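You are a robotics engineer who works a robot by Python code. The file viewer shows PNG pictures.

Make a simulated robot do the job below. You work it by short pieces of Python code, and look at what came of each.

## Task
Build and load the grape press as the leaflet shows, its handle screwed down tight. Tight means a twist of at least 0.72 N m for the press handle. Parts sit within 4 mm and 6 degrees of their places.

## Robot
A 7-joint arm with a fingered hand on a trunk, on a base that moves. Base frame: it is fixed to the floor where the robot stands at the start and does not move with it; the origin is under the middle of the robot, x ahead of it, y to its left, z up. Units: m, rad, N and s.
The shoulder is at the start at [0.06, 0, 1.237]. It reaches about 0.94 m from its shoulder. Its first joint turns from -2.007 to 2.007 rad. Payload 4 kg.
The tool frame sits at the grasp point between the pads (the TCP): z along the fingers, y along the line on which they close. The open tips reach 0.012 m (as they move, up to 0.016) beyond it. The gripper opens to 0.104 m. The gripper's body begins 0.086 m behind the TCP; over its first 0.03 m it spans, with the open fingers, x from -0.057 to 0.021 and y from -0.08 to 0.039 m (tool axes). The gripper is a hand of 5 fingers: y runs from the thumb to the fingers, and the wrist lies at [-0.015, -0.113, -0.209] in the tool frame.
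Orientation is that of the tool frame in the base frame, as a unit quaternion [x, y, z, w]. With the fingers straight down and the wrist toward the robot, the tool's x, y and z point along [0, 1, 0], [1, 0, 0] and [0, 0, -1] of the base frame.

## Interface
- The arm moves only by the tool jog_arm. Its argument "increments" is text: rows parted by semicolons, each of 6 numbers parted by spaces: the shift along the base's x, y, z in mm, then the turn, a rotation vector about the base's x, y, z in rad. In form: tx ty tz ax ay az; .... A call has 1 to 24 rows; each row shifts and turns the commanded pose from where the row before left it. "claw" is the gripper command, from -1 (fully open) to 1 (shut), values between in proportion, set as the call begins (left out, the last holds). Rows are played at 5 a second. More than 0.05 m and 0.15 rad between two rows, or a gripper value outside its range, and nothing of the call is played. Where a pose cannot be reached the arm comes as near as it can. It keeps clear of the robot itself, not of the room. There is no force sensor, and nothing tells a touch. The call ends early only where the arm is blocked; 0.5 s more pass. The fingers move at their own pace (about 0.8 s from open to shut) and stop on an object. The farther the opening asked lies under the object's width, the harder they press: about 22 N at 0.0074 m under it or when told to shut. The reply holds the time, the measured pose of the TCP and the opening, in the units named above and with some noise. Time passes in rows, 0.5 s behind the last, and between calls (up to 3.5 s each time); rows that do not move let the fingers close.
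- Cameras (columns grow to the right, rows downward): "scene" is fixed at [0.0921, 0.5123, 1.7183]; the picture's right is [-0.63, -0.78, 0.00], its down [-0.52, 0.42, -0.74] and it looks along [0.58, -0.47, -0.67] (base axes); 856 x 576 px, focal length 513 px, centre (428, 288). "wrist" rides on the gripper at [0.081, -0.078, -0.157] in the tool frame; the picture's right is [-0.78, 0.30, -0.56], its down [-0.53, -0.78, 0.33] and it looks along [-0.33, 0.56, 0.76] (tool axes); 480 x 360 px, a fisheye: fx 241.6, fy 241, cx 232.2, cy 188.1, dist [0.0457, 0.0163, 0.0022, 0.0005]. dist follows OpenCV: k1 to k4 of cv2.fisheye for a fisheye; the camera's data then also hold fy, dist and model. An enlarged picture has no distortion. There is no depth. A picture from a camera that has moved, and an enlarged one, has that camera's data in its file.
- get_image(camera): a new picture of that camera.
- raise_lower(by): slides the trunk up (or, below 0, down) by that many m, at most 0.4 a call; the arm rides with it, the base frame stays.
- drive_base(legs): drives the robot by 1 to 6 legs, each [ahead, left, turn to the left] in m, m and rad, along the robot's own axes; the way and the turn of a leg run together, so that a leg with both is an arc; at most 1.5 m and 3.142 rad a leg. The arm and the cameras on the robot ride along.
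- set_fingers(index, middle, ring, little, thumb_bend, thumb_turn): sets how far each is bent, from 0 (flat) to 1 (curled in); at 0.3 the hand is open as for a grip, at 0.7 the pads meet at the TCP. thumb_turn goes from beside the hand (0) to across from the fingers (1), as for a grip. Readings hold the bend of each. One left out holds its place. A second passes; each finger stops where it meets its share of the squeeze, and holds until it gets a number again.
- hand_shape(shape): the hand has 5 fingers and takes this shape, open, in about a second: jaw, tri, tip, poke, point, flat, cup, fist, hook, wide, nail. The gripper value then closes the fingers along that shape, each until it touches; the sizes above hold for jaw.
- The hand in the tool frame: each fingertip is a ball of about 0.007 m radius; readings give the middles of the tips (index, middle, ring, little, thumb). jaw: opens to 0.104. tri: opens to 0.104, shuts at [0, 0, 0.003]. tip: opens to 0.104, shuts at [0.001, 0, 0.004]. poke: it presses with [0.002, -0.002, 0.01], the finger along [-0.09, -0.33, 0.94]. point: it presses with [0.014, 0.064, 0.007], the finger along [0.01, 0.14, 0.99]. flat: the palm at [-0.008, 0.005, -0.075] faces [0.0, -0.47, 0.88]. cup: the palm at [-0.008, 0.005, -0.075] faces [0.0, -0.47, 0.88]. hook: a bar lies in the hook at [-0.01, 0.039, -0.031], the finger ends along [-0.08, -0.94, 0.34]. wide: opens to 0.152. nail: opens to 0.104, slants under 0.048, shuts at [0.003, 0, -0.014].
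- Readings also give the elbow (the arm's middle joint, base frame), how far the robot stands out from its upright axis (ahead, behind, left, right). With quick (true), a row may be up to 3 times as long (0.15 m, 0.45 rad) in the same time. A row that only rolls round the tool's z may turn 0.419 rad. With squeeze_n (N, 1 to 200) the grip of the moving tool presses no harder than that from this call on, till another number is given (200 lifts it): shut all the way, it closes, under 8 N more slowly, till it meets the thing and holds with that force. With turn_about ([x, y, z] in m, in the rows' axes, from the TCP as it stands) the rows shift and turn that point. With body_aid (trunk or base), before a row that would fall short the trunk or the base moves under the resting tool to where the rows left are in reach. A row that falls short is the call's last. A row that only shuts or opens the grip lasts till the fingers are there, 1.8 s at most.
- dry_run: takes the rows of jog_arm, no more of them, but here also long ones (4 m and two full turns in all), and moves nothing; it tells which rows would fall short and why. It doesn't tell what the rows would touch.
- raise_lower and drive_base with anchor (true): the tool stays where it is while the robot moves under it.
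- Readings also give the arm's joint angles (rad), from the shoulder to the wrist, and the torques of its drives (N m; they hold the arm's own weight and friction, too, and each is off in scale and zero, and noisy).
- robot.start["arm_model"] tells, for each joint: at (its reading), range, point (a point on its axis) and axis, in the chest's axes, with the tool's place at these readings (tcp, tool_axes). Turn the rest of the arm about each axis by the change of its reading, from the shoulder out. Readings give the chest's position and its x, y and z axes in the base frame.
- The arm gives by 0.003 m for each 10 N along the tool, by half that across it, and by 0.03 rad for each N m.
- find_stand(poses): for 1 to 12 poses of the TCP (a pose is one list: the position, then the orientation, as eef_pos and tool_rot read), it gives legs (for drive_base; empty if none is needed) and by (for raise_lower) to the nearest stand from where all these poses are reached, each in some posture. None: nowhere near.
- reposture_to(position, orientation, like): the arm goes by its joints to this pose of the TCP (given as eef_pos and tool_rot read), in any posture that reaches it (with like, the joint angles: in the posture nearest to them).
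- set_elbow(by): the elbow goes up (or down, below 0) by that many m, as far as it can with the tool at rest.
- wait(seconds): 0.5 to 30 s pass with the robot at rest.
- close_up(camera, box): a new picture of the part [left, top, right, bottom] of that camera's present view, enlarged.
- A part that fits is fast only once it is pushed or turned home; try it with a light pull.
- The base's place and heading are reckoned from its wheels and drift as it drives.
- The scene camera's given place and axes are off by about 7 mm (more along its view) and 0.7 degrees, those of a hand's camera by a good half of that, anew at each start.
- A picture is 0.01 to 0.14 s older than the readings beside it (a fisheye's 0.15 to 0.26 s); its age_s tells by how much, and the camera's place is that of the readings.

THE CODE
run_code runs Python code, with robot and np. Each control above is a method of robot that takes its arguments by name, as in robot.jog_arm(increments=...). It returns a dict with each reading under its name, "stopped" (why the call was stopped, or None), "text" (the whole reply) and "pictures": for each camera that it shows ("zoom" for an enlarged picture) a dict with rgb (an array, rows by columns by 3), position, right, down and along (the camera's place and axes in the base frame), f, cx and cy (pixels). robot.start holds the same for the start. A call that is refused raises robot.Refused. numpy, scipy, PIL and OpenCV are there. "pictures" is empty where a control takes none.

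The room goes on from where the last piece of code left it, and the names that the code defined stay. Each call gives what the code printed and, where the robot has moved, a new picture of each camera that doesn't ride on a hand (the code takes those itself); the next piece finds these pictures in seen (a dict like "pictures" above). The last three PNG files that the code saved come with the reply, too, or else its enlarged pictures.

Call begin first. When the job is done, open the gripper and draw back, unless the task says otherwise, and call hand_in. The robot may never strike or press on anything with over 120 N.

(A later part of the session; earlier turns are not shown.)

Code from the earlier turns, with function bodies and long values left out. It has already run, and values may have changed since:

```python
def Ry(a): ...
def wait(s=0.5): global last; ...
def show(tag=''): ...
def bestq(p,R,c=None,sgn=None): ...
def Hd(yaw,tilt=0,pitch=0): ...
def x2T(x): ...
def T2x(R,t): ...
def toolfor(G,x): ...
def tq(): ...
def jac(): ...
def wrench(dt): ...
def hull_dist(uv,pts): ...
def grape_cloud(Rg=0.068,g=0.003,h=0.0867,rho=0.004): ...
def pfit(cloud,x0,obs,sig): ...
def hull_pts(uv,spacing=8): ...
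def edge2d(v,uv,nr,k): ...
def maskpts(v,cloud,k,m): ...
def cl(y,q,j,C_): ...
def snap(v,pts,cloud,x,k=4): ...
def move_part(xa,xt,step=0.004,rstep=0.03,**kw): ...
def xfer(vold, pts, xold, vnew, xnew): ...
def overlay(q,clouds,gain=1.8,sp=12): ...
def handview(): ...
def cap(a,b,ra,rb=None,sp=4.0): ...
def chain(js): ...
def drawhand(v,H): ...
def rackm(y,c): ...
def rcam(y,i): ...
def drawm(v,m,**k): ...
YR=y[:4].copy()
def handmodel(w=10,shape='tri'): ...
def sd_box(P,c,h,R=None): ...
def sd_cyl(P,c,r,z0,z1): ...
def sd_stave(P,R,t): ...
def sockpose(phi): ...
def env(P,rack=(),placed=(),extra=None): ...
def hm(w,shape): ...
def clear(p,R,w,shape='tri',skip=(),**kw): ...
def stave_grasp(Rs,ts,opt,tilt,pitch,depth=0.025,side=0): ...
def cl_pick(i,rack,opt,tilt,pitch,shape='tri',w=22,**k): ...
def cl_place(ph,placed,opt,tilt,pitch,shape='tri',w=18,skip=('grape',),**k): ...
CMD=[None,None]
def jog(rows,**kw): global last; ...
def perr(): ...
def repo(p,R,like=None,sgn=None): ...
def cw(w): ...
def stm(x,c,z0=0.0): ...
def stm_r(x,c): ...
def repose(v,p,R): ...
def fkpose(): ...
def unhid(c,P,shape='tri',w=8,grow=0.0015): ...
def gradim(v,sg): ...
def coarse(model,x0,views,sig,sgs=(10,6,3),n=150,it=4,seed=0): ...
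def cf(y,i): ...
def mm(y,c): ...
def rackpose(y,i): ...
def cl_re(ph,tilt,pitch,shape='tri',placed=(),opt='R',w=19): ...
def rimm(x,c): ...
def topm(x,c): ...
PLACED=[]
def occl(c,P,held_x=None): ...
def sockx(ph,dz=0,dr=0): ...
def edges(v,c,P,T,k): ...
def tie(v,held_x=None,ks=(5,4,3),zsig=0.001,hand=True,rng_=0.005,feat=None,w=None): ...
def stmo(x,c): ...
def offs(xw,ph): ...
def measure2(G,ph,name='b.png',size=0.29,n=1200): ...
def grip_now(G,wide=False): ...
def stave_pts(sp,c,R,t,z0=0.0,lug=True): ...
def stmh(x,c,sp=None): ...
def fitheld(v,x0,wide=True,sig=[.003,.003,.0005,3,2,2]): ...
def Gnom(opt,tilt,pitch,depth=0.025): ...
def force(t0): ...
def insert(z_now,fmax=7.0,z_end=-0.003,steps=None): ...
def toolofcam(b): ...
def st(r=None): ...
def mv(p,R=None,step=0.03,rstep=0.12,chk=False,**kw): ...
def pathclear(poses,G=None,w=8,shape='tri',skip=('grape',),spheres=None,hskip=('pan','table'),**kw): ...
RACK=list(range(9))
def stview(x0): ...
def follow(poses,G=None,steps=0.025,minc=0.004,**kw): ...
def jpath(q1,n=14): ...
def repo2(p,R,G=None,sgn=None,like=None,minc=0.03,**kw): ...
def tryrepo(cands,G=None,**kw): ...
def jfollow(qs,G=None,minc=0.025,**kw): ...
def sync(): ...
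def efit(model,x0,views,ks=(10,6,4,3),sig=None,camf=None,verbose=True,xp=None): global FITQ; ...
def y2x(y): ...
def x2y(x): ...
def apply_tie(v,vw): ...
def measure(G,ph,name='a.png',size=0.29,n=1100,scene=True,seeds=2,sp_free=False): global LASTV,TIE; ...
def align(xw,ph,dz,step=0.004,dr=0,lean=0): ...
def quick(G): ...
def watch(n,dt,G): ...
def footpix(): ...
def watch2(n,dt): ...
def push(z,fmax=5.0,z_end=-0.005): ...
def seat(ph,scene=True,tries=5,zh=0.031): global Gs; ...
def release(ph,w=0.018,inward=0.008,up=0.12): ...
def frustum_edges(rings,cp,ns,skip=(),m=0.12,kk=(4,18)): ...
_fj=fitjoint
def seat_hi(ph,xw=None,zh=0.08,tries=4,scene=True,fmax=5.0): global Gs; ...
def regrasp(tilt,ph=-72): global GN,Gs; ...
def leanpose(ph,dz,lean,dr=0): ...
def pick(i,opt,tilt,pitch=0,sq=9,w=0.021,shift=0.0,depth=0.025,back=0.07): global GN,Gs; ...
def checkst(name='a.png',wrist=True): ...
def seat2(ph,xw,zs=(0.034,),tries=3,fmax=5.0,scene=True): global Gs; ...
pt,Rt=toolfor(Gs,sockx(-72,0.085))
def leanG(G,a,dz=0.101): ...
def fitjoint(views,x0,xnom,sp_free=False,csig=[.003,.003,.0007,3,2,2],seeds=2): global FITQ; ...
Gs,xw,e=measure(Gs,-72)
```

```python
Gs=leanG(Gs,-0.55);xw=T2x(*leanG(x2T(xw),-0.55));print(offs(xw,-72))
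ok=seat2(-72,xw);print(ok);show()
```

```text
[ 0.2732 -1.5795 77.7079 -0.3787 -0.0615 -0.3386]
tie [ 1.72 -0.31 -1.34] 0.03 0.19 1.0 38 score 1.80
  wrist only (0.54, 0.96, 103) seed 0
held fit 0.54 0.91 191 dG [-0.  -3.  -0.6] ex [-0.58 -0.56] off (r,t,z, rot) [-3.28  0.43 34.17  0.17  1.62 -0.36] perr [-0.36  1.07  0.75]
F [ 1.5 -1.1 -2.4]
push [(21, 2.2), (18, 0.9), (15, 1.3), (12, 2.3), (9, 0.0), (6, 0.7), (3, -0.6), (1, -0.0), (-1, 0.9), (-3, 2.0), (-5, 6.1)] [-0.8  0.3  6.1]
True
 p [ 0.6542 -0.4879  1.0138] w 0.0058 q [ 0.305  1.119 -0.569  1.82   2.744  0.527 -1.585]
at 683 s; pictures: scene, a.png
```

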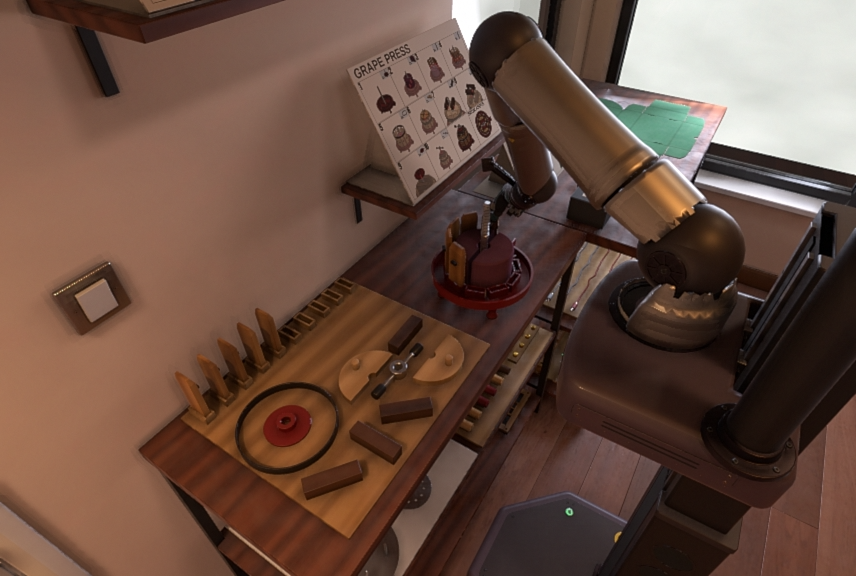

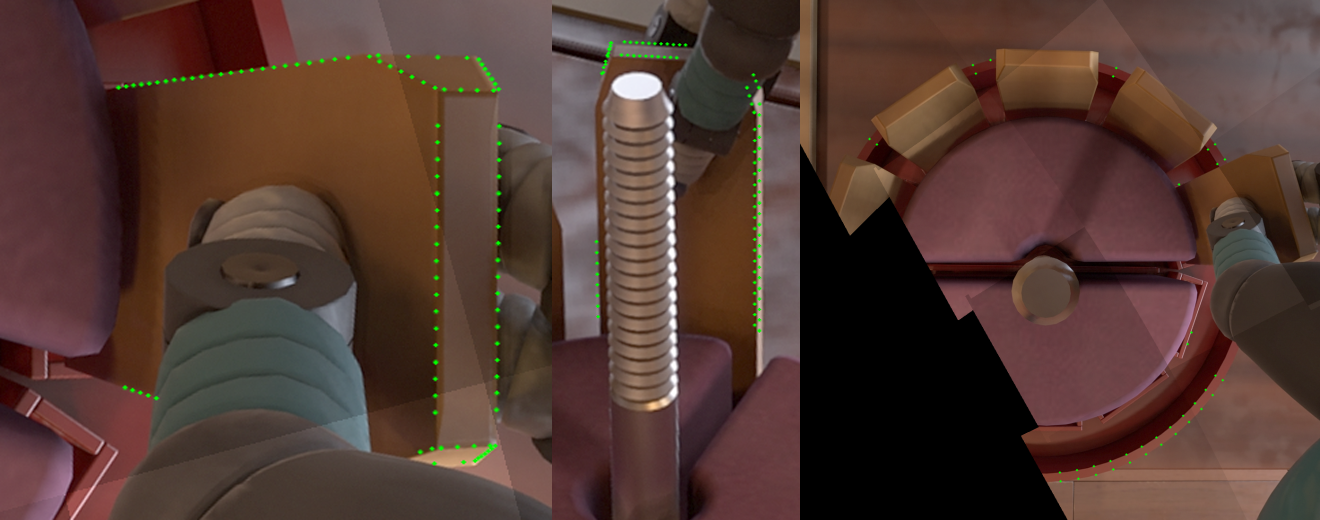

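```python
release(-72);wait();checkst('b.png')
pl=list(PLACED);rk=list(RACK)
for i,ph in zip(range(5),(108,144,180,-144,-108)):
    for tilt in(-16,-20):
      for pitch in(0,4):
        p,R=stave_grasp(*rackpose(YR,i),'L',tilt,pitch);pp,RR=stave_grasp(*sockpose(ph),'L',tilt,pitch)
        print(i,ph,tilt,pitch,cl_pick(i,rk,'L',tilt,pitch,'tri',w=19),cl_place(ph,pl,'L',tilt,pitch),bestq(p,R,sgn=1),bestq(pp,RR,sgn=1))
    pl.append(ph);rk.remove(i)
```

```text
clear (0.0215, 'st-36', 'thumb', 0, np.float64(0.0))
tie [ 2.49 -0.49 -0.03] -0.02 0.19 0.99 116 score 1.78
0 108 -16 0 (0.0031, 'rack1', 'thumb') (0.0134, 'st72', 'index') [-0.3134  1.6447  0.      0.3089  0.7236  0.8449 -1.7297] [ 0.2366  0.913   0.      1.8889 -1.3418  0.7035  2.1673]
0 108 -16 4 (0.0038, 'wall', 'rest') (0.0138, 'st72', 'index') [-0.3354  1.6487  0.      0.2789  0.6101  0.8452 -1.625 ] [ 0.2663  0.9031 -0.      1.8632 -1.2291  0.6682  2.035 ]
0 108 -20 0 (0.003, 'rack1', 'thumb') (0.0131, 'st72', 'index') [-0.3205  1.5649 -0.      0.4879  0.8098  0.7145 -1.8759] [ 0.2186  0.9358 -0.      1.8428 -1.2587  0.7635  2.0621]
0 108 -20 4 (0.0055, 'rack1', 'thumb') (0.0138, 'st72', 'index') [-0.3432  1.561  -0.      0.4739  0.684   0.697  -1.7547] [ 0.2472  0.9275  0.      1.8157 -1.1526  0.737   1.9398]
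1 144 -16 0 (0.0031, 'rack2', 'thumb') (0.0134, 'st108', 'index') [-0.2445  1.5515 -0.      0.5047  0.8011  0.8138 -1.8872] [ 0.4788  0.8477  0.      2.1807 -2.543   0.5998  2.5985]
1 144 -16 4 (0.0039, 'wall', 'rest') (0.0138, 'st108', 'index') [-0.2672  1.5435  0.      0.4989  0.6945  0.7917 -1.7884] [ 0.4805  0.8309 -0.      2.1423 -2.4129  0.4987  2.4684]
1 144 -20 0 (0.003, 'rack2', 'thumb') (0.0131, 'st108', 'index') [-0.2503  1.4972  0.      0.6335  0.8894  0.7088 -2.0271] [ 0.4322  0.8611  0.      2.1682 -2.4121  0.6353  2.4854]
1 144 -20 4 (0.0055, 'rack2', 'thumb') (0.0138, 'st108', 'index') [-0.2738  1.4869 -0.      0.6325  0.7747  0.6743 -1.9153] [ 0.4346  0.8448  0.      2.1297 -2.2727  0.5444  2.3459]
2 180 -16 0 (0.0031, 'rack3', 'thumb') (0.0134, 'st144', 'index') [-0.1729  1.5002  0.      0.6149  0.8462  0.8195 -2.0046] [ 0.8781  0.8551 -0.      2.1331  2.5216  0.5663  2.8357]
2 180 -16 4 (0.0039, 'wall', 'rest') (0.0138, 'st144', 'index') [-0.1963  1.4868 -0.      0.6203  0.7492  0.7843 -1.9145] [0.8391 0.8365 0.     2.1144 2.5761 0.4652 2.8293]
2 180 -20 0 (0.003, 'rack3', 'thumb') (0.0131, 'st144', 'index') [-0.1773  1.4548  0.      0.7265  0.9377  0.7261 -2.1447] [ 0.8474  0.8621 -0.      2.1617  2.6775  0.6158  2.6772]
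2 180 -20 4 (0.0055, 'rack3', 'thumb') (0.0138, 'st144', 'index') [-0.2013  1.4403 -0.      0.7345  0.8372  0.6799 -2.0462] [0.8068 0.8426 0.     2.1435 2.7614 0.5172 2.6459]
3 -144 -16 0 (0.0031, 'rack4', 'thumb') (0.0134, 'st180', 'index') [-0.0993  1.47    0.      0.6807  0.8686  0.8434 -2.0961] [ 1.5082  1.0662  0.5835  1.7814  0.5761  0.3525 -2.4621]
3 -144 -16 4 (0.0039, 'wall', 'rest') (0.0138, 'st180', 'index') [-0.123   1.4525  0.      0.6949  0.7824  0.7984 -2.0168] [ 1.2635  0.9565  0.3116  1.7989  1.0185  0.4216 -2.7392]
3 -144 -20 0 (0.003, 'rack4', 'thumb') (0.0131, 'st180', 'index') [-0.102   1.4288 -0.      0.7843  0.9606  0.7572 -2.2355] [ 1.5217  1.0618  0.5819  1.8281  0.7995  0.299  -2.7333]
3 -144 -20 4 (0.0055, 'rack4', 'thumb') (0.0138, 'st180', 'index') [-0.1264  1.4106  0.      0.8002  0.8747  0.7023 -2.1515] [ 1.495   1.0419  0.592   1.8473  0.7111  0.2153 -2.6136]
4 -108 -16 0 (0.0043, 'wall', 'rest') (0.0132, 'st-72', 'middle') [-0.0243  1.4552  0.      0.713   0.873   0.8798 -2.1667] [ 1.3338  1.2196  0.5479  1.2915  0.1585  0.9699 -2.4924]
4 -108 -16 4 (0.0039, 'wall', 'rest') (0.0129, 'st-72', 'middle') [-0.0481  1.4339 -0.      0.7356  0.7973  0.8271 -2.0988] [ 1.3311  1.1875  0.5566  1.3479  0.1128  0.8832 -2.4475]
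4 -108 -20 0 (0.0084, 'wall', 'rest') (0.0131, 'st-144', 'index') [-0.0253  1.4158  0.      0.8134  0.963   0.7981 -2.304 ] [ 1.3625  1.2094  0.5488  1.339   0.2134  0.9165 -2.5895]
4 -108 -20 4 (0.0079, 'wall', 'rest') (0.0129, 'st-72', 'middle') [-0.0498  1.3943  0.      0.8367  0.8904  0.7366 -2.234 ] [ 1.3607  1.1775  0.5577  1.3962  0.1741  0.8248 -2.5488]
at 690 s; pictures: scene, b.png
```

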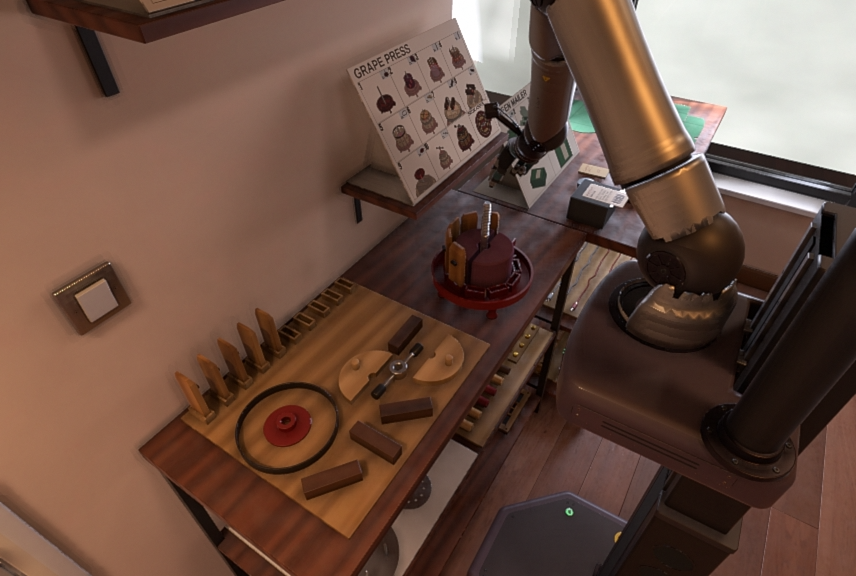

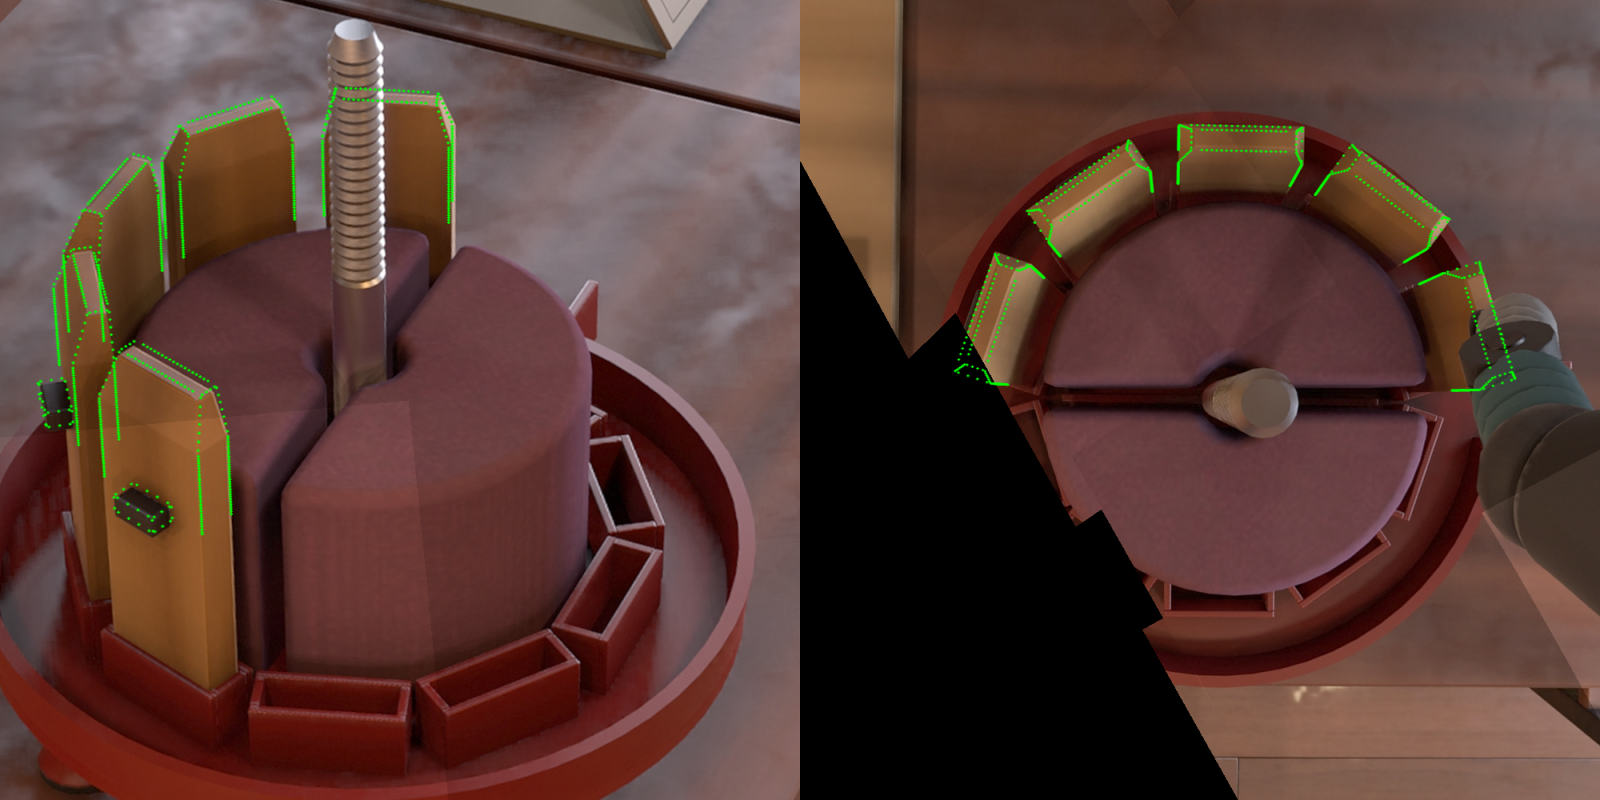

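```python
follow([(np.array([0.65,-0.47,1.22]),CMD[1]),(np.array([0.66,-0.14,1.22]),CMD[1])],None,w=18);show()
repo2([0.72,0.08,1.15],Hd(89.5,-20,3),None,sgn=-1,w=18)
pick(0,'L',-20,3,sq=9,w=0.019);show()
```

```text
clear (0.0369, 'spindle', 'thumb', 0, np.float64(0.0))
 p [ 0.6575 -0.1379  1.2229] w 0.0162 q [-1.178  0.482 -1.117  2.218  2.435 -0.337 -0.796]
repo clear (0.1288, 'wall', 'middle', 6, np.float64(1.0)) [-0.2094  0.6329 -0.      1.7832 -1.9898 -0.5532  0.7295]
repo p [0.7203 0.0796 1.1504] w 0.0162 q [-0.209  0.628  0.002  1.787 -1.99  -0.552  0.731]
clear (0.008, 'wall', 'rest', 1, np.float64(1.0))
stave 0 off [-0.1 -3.  -0.2] (0.53, 0.85, 178) perr [-0.63 -0.27 -1.14]
F down [-0.1 -0.1  0.3] [-0.32 -0.21 -1.29]
 w 0.0059 bend [0.67, 0.67, 1.0, 1.0, 0.68, 1.0] tips [[8, 10, 5], [-8, 11, 5], [-25, -5, -65], [-36, -6, -70], [0, -11, 3]]
 w 0.0067 bend [0.67, 0.67, 1.0, 1.0, 0.68, 1.0] tips [[9, 10, 4], [-9, 11, 4], [-25, -5, -65], [-36, -6, -70], [0, -11, 3]]
 p [0.8425 0.2057 1.0285] w 0.0067 q [-0.412  1.203 -0.077  1.077 -2.079 -0.55   1.037]
at 715 s; pictures: scene, c.png
```

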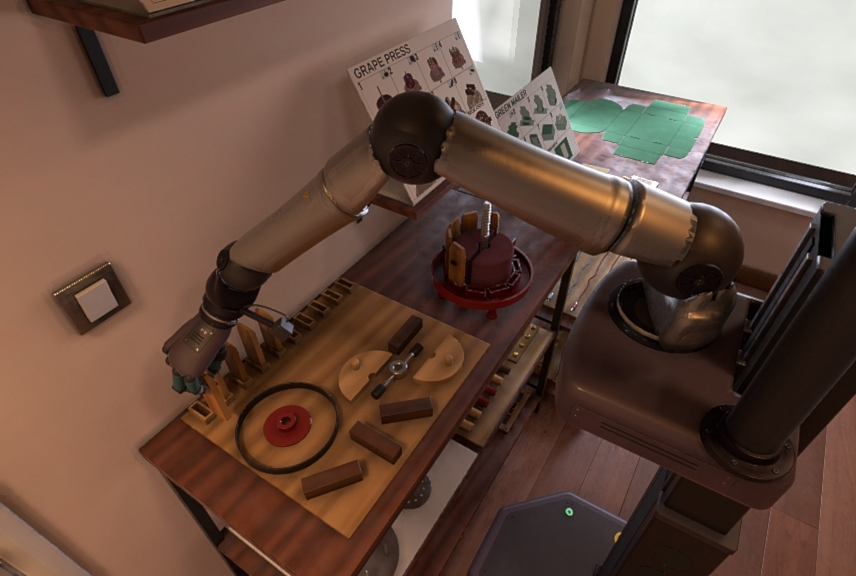

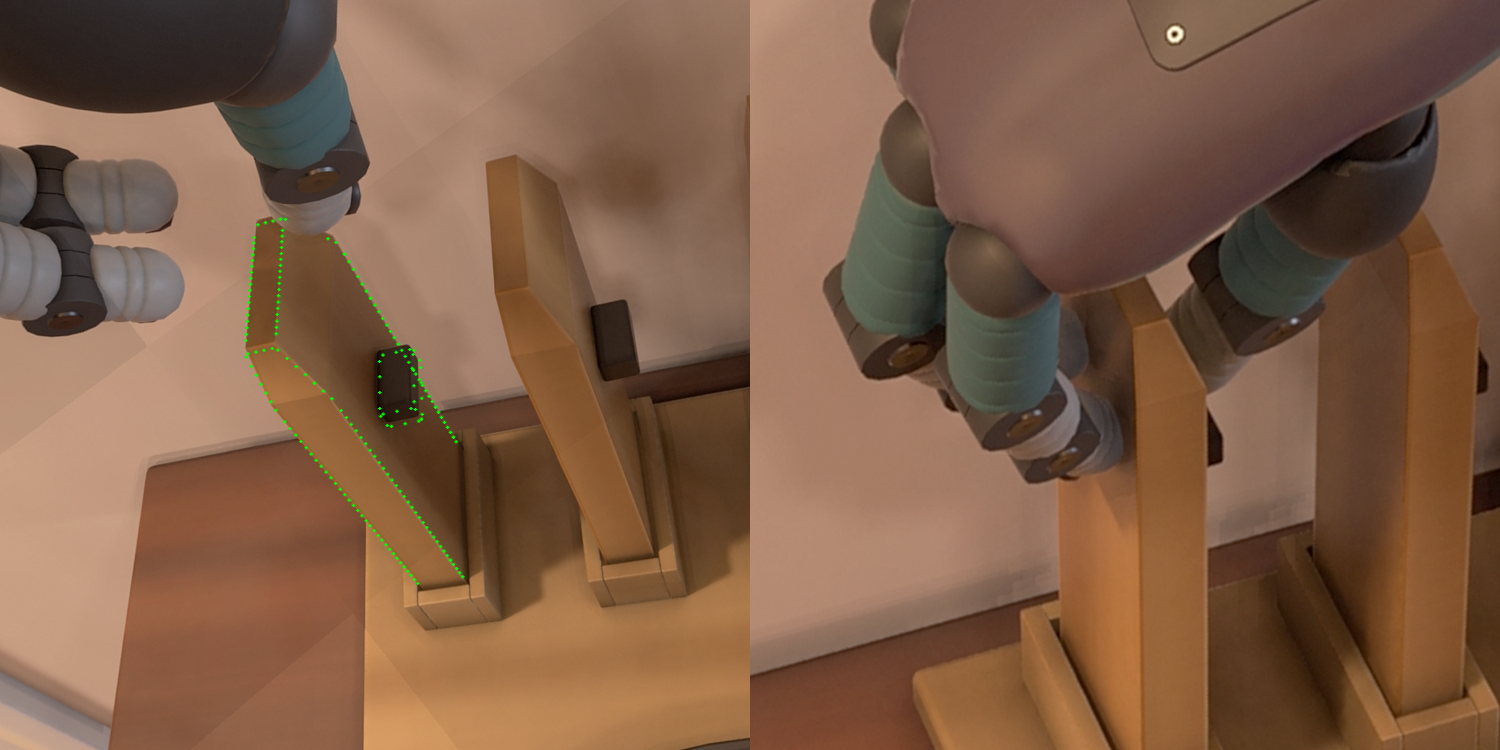

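```python
def Lq(yaw):return Hd(yaw,-20,3)
follow([(np.array([0.74,0.10,1.07]),Lq(70)),(np.array([0.70,-0.08,1.07]),Lq(0))],Gs);show()
follow([(np.array([0.64,-0.22,1.07]),Lq(-72))],Gs);show()
follow([toolfor(Gs,sockx(108,0.06,0.04)),toolfor(Gs,sockx(108,0.045,0.004))],Gs,steps=[0.02,0.01],minc=0.003);wait();show()
Gs,xw,e=measure(Gs,108)
```

```text
clear (0.0473, 'rack1', 'part', 0, np.float64(0.05))
 p [ 0.6979 -0.0807  1.0706] w 0.0067 q [-0.833  0.89  -0.709  1.993  0.019 -0.051  0.344]
clear (0.0766, 'leaflet', 'index', 0, np.float64(1.0))
 p [ 0.6416 -0.2197  1.0717] w 0.0065 q [-0.757  1.169 -1.019  1.794  0.382  0.723  0.93 ]
clear (0.0097, 'grape', 'part', 1, np.float64(1.0))
 p [ 0.6078 -0.3253  1.0598] w 0.0068 q [-0.499  1.143 -0.967  1.866  0.374  0.496  0.752]
tie [ 1.07 -0.42 -1.66] 0.06 0.38 0.89 134 score 1.63
  wrist only (0.46, 0.84, 164) seed 0
held fit 0.65 0.84 372 dG [-2.8 -6.3  0.2] ex [-0.1  -0.45] off (r,t,z, rot) [ 9.46  1.94 44.97  0.16 -3.4  -1.32] perr [-0.06 -0.46  0.53]
at 727 s; pictures: scene, a.png
```

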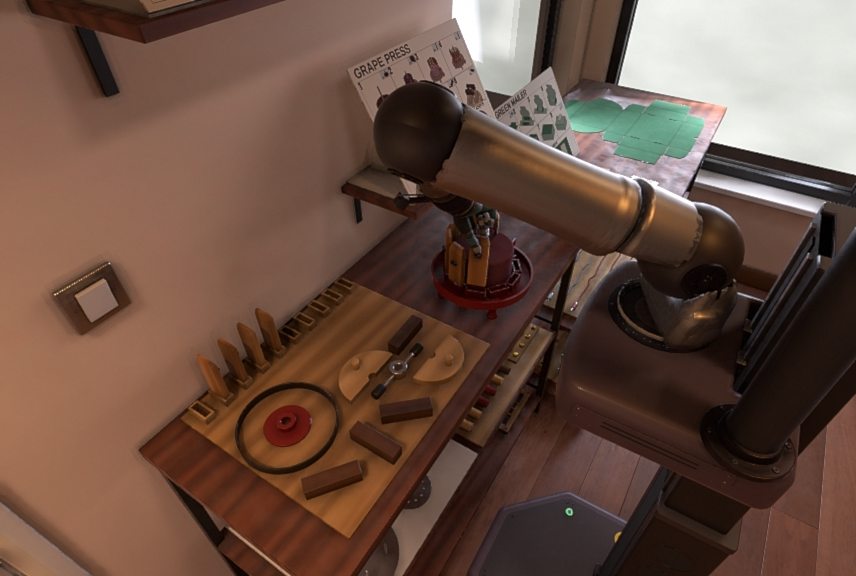

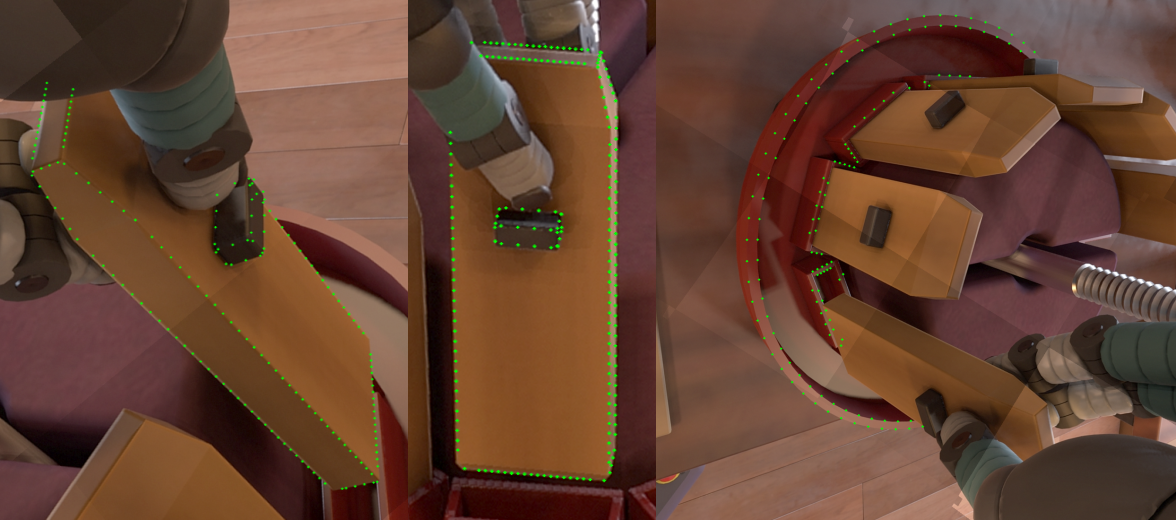

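```python
ok=seat2(108,xw,zs=(0.031,));print(ok);show()
```

```text
tie [ 1.48  1.15 -1.3 ] 0.07 0.34 0.92 150 score 1.66
  wrist only (0.48, 0.84, 164) seed 0
held fit 0.61 0.8 374 dG [-0.  -0.2 -0. ] ex [-0.28 -0.11] off (r,t,z, rot) [ 1.13 -1.16 32.22  0.09 -0.01  0.08] perr [ 0.47 -0.63  1.34]
F [-0.2  0.1  0.2]
mv err [0.38 0.01 6.35 0.09 0.27 0.12]
push [(21, -0.5), (18, 3.3), (15, 1.1), (12, 4.8), (9, 9.1)] [-1.2 -2.6  9.1]
held up at 0.009000000000000005
tie [ 0.88 -0.71 -1.4 ] 0.06 0.35 0.93 148 score 1.68
  wrist only (0.69, 0.83, 158) seed 0
held fit 0.62 0.8 351 dG [ 1.8  2.6 -5.9] ex [0.09 0.03] off (r,t,z, rot) [-2.99 -2.9  38.18 -2.56  1.35 -0.45] perr [0.52 0.41 0.65]
tie [ 0.69  0.   -0.16] 0.1 0.45 0.92 154 score 1.70
  wrist only (0.62, 0.83, 161) seed 0
held fit 0.6 0.78 362 dG [ 0.2  0.1 -0. ] ex [ 0.06 -0.01] off (r,t,z, rot) [-0.25 -0.13 34.22 -0.12  0.08  0.27] perr [ 0.72 -0.34 -0.32]
push [(21, -0.1), (18, -0.2), (15, -0.7), (12, -0.5), (9, -1.2), (6, 0.2), (3, -0.4), (1, 0.3), (-1, -0.4), (-3, 0.3), (-5, 4.2)] [-0.  -0.4  4.2]
True
 p [ 0.6129 -0.3287  1.0076] w 0.0063 q [-0.494  1.302 -0.916  1.799  0.393  0.45   0.822]
at 742 s; pictures: scene, a.png
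```

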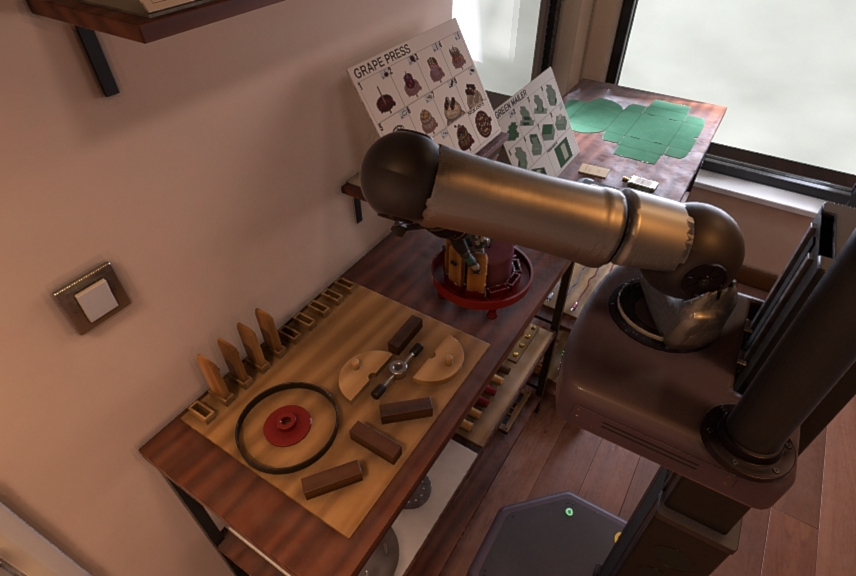

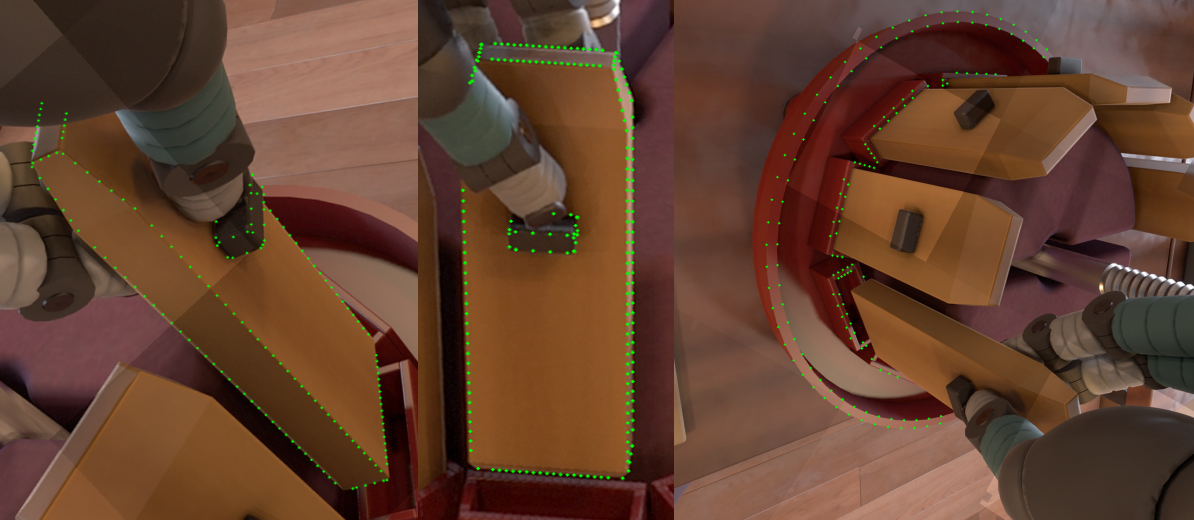

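```python
release(108,inward=-0.008);wait();checkst('b.png',wrist=False)
def torack(v):
    follow([(np.array([0.64,-0.16,1.15]),CMD[1])],None,w=18);show()
    repo2([0.72,v,1.15],Hd(89.5,-20,3),None,sgn=-1,w=18)
torack(0.05)
pick(1,'L',-20,3,sq=9,w=0.019)
follow([(np.array([0.74,0.07,1.07]),Lq(70)),(np.array([0.70,-0.08,1.07]),Lq(0)),(np.array([0.58,-0.24,1.07]),Lq(-36))],Gs);show()
follow([toolfor(Gs,sockx(144,0.06,0.04)),toolfor(Gs,sockx(144,0.045,0.0))],Gs,steps=[0.02,0.01],minc=0.003);wait();show()
Gs,xw,e=measure(Gs,144)
```

```text
clear (0.0105, 'st72', 'index', 0, np.float64(0.0))
clear (0.0556, 'spindle', 'middle', 0, np.float64(0.0))
 p [ 0.6411 -0.1576  1.15  ] w 0.0196 q [-0.97   1.073 -1.166  1.765  0.279  0.974  0.986]
repo clear (0.0843, 'shelf', 'middle', 3, np.float64(1.0)) [-0.1432  0.6156 -0.      1.809  -1.9984 -0.5897  0.6808]
repo p [0.7205 0.0489 1.1506] w 0.0196 q [-0.157  0.618 -0.016  1.81  -1.988 -0.592  0.675]
clear (0.008, 'wall', 'rest', 1, np.float64(1.0))
stave 1 off [-0.1 -2.4 -0.1] (0.43, 0.85, 178) perr [-1.09 -1.28 -0.54]
F down [0.3 0.1 0.2] [-0.88 -1.92 -0.15]
 w 0.0074 bend [0.67, 0.68, 1.0, 1.0, 0.67, 1.0] tips [[9, 10, 4], [-8, 10, 4], [-25, -5, -65], [-37, -6, -70], [0, -11, 2]]
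 w 0.0071 bend [0.67, 0.68, 1.0, 1.0, 0.67, 1.0] tips [[8, 10, 4], [-8, 10, 4], [-26, -5, -66], [-37, -6, -70], [0, -11, 2]]
clear (0.048, 'rack2', 'part', 0, np.float64(0.0))
 p [ 0.5786 -0.2414  1.0711] w 0.0076 q [-0.712  0.902 -0.86   2.241  0.251 -0.026  0.443]
clear (0.0057, 'grape', 'part', 1, np.float64(1.0))
 p [ 0.5666 -0.3572  1.0608] w 0.007 q [-0.204  0.871 -0.714  2.185  0.026 -0.223  0.326]
tie [ 1.51 -0.01 -1.62] 0.01 0.36 0.95 147 score 1.72
  wrist only (0.44, 0.83, 170) seed -2.5
held fit 0.52 0.81 344 dG [ 0.3 -4.5 -1.8] ex [ 0.05 -0.42] off (r,t,z, rot) [ 4.09 -1.32 46.75 -1.17 -1.52 -2.71] perr [-0.78  0.57  1.53]
at 780 s; pictures: scene, b.png, c.png, a.png
```

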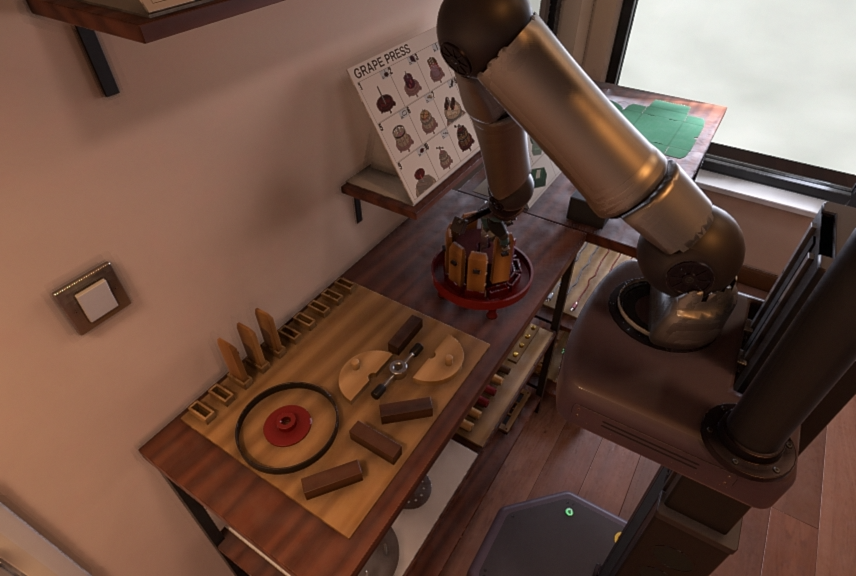

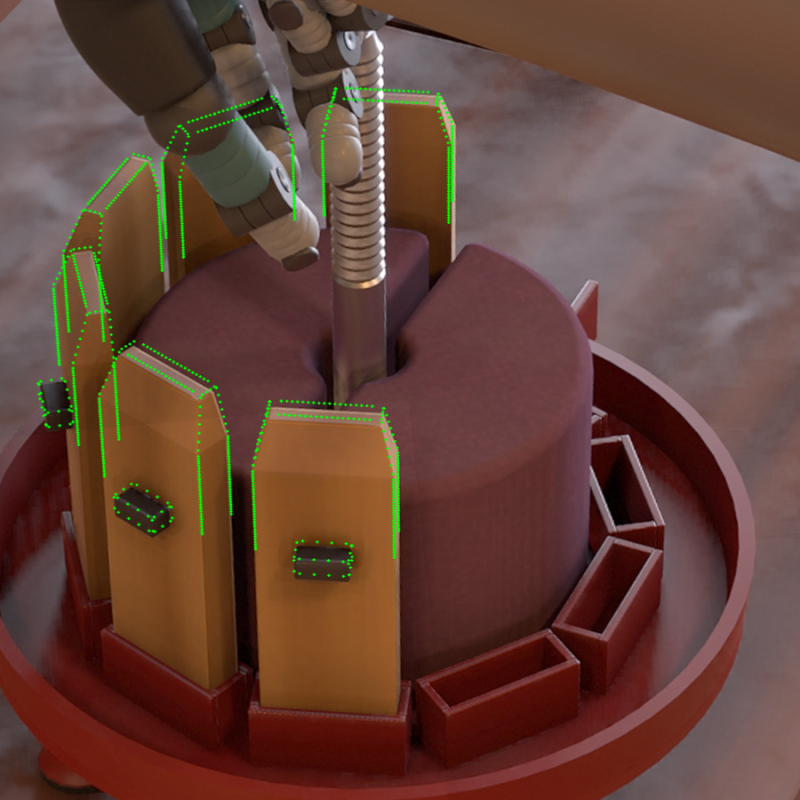

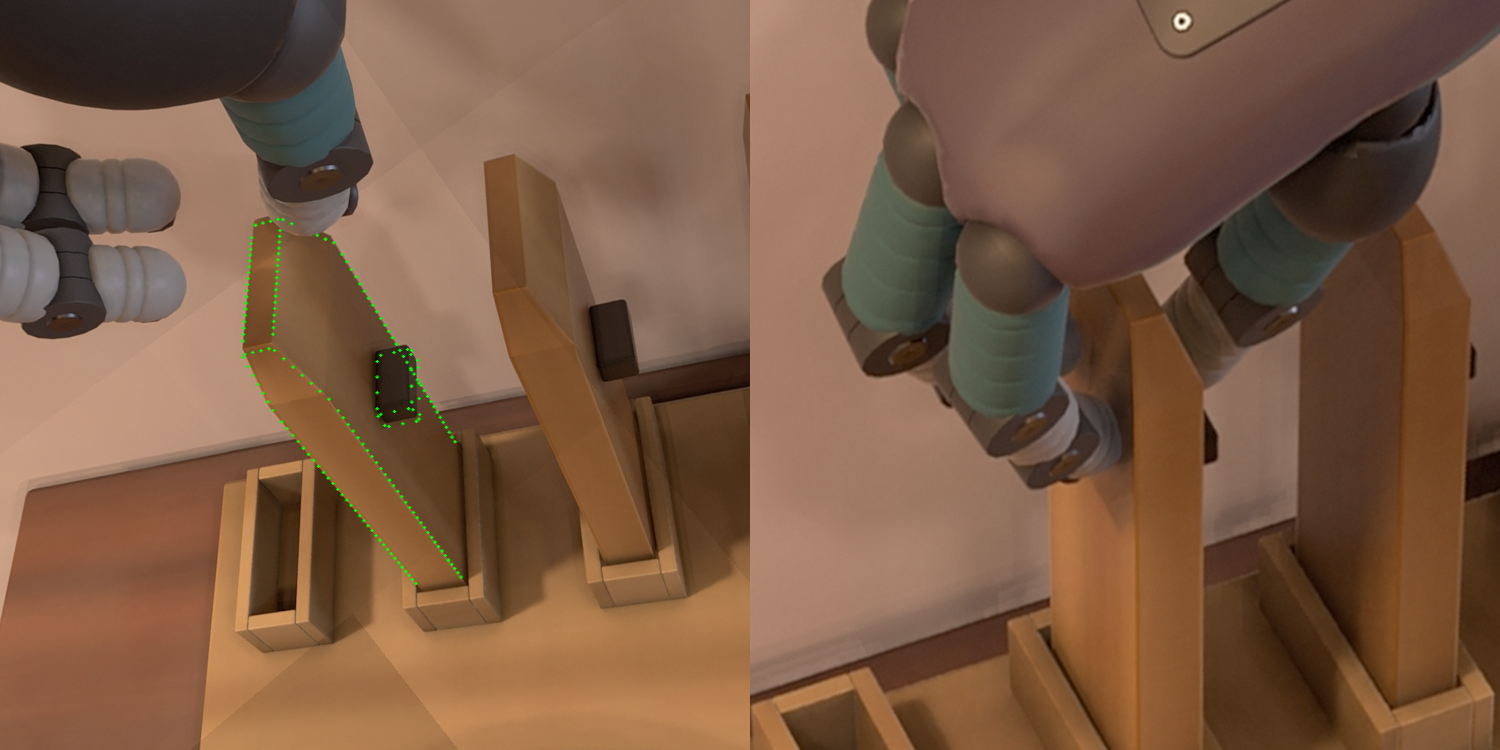

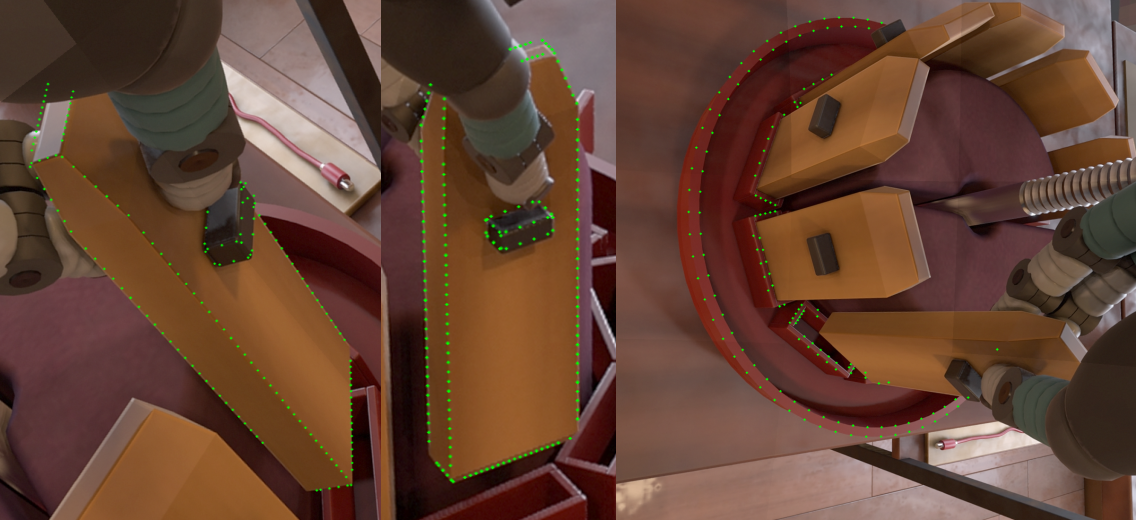

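```python
def seat3(ph,xw,tries=5,fmax=4.5,scene=True,tol=1.3):
    global Gs
    n=0
    for k in range(tries):
        align(xw,ph,0.029,step=0.006);wait();Gs,xw,e=measure(Gs,ph,scene=scene,seeds=1);n+=1
        if FITQ[1]<0.6:print('poor fit');return False
        if np.abs(e[:2]).max()<(tol if n<2 else 3) and np.abs(e[3:]).max()<2.0:
            align(xw,ph,0.024,step=0.004);z,F=push(0.024,fmax)
            if z<0.004:return True
            print('held up at',z);mv(CMD[0]+[0,0,0.03-z],step=0.005);wait();Gs,xw,e=measure(Gs,ph,scene=scene,seeds=2);n=0
    return False
ok=seat3(144,xw);print(ok);show()
```

```text
tie [ 0.38  0.55 -1.92] 0.12 0.33 0.94 145 score 1.76
  wrist only (0.62, 0.81, 165) seed 0
held fit 0.54 0.81 348 dG [ 1.1 -0.4 -0.7] ex [ 0.09 -0.18] off (r,t,z, rot) [ 0.59 -1.   28.16 -0.99 -0.23  0.36] perr [-0.29 -0.52  0.75]
mv err [ 1.46 -0.68  4.51 -0.09 -0.22 -0.12]
push [(21, 2.3), (18, 1.6), (15, 1.6), (12, 1.8), (9, 0.4), (6, 1.4), (3, -0.5), (1, -0.9), (-1, -0.0), (-3, 2.8), (-5, 8.1)] [-0.4  0.5  8.1]
True
 p [ 0.571  -0.358   1.0129] w 0.0064 q [-0.218  1.068 -0.677  2.143  0.11  -0.358  0.354]
at 789 s; pictures: scene, a.png
```

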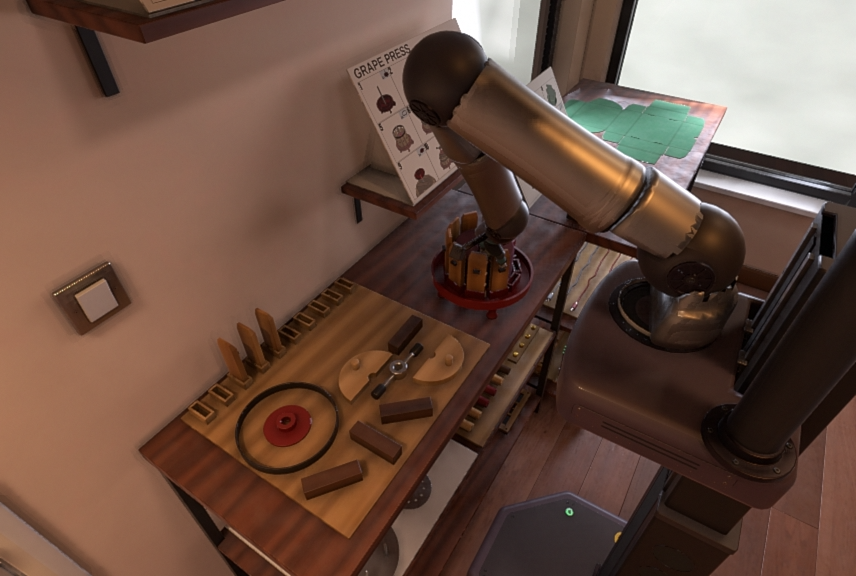

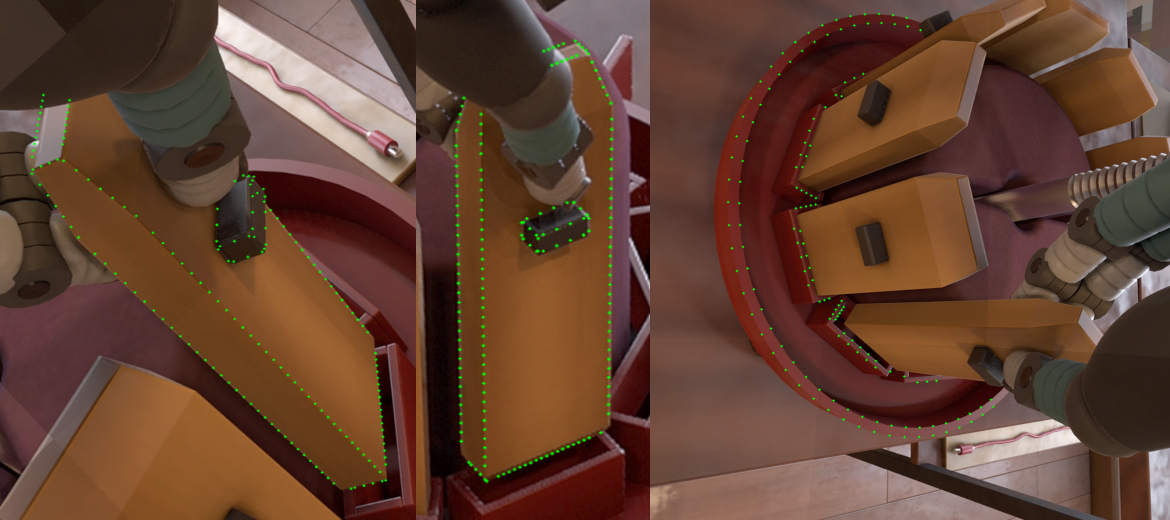

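```python
release(144,inward=-0.008);wait()
torack(0.03);checkst('b.png',wrist=False)
pick(2,'L',-20,3,sq=9,w=0.019)
follow([(np.array([0.74,0.05,1.07]),Lq(70)),(np.array([0.68,-0.10,1.08]),Lq(0)),(np.array([0.58,-0.22,1.17]),Lq(0))],Gs);show()
follow([toolfor(Gs,sockx(180,0.15,0.015)),toolfor(Gs,sockx(180,0.045,0.002))],Gs,steps=[0.025,0.012],minc=0.003);wait();show()
Gs,xw,e=measure(Gs,180)
```

```text
clear (0.0129, 'st108', 'index', 0, np.float64(0.0))
clear (0.0563, 'spindle', 'middle', 0, np.float64(0.0))
 p [ 0.6403 -0.1602  1.151 ] w 0.0186 q [-1.084  0.895 -1.14   2.049  0.23   0.408  0.527]
repo clear (0.1205, 'leaflet', 'rest', 1, np.float64(0.75)) [-0.0965  0.6125 -0.      1.8165 -2.0094 -0.6155  0.6514]
repo p [0.7195 0.0305 1.15  ] w 0.0186 q [-0.108  0.613 -0.017  1.82  -1.991 -0.625  0.639]
clear (0.008, 'wall', 'rest', 1, np.float64(1.0))
stave 2 off [ 0.1 -1.2 -0.1] (0.41, 0.84, 180) perr [-2.14  0.84  0.04]
F down [ 0.3 -0.2 -0.1] [-1.46 -2.64  1.09]
 w 0.0096 bend [0.66, 0.67, 1.0, 1.0, 0.67, 1.0] tips [[8, 12, 3], [-9, 11, 4], [-25, -7, -65], [-36, -7, -70], [0, -12, 3]]
 w 0.0082 bend [0.67, 0.67, 1.0, 1.0, 0.67, 1.0] tips [[8, 12, 3], [-9, 11, 4], [-25, -4, -66], [-37, -5, -71], [0, -12, 3]]
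clear (0.0473, 'rack3', 'part', 0, np.float64(0.0))
 p [ 0.5773 -0.2187  1.1705] w 0.0077 q [-0.609  0.297 -0.852  2.407 -0.175 -0.117 -0.063]
clear (0.0077, 'grape', 'part', 1, np.float64(1.0))
 p [ 0.5495 -0.4055  1.0594] w 0.0082 q [ 0.469  0.742 -0.386  2.196 -0.712 -0.585 -0.003]
tie [ 0.07 -0.45 -1.51] 0.09 0.29 0.96 142 score 1.67
  wrist only (0.66, 0.81, 170) seed 0
held fit 0.51 0.81 346 dG [-1.  -4.5 -1. ] ex [ 0.31 -0.69] off (r,t,z, rot) [ 5.83  1.05 45.02 -0.09 -2.1  -1.94] perr [0.8  0.29 0.07]
at 828 s; pictures: scene, b.png, c.png, a.png
```

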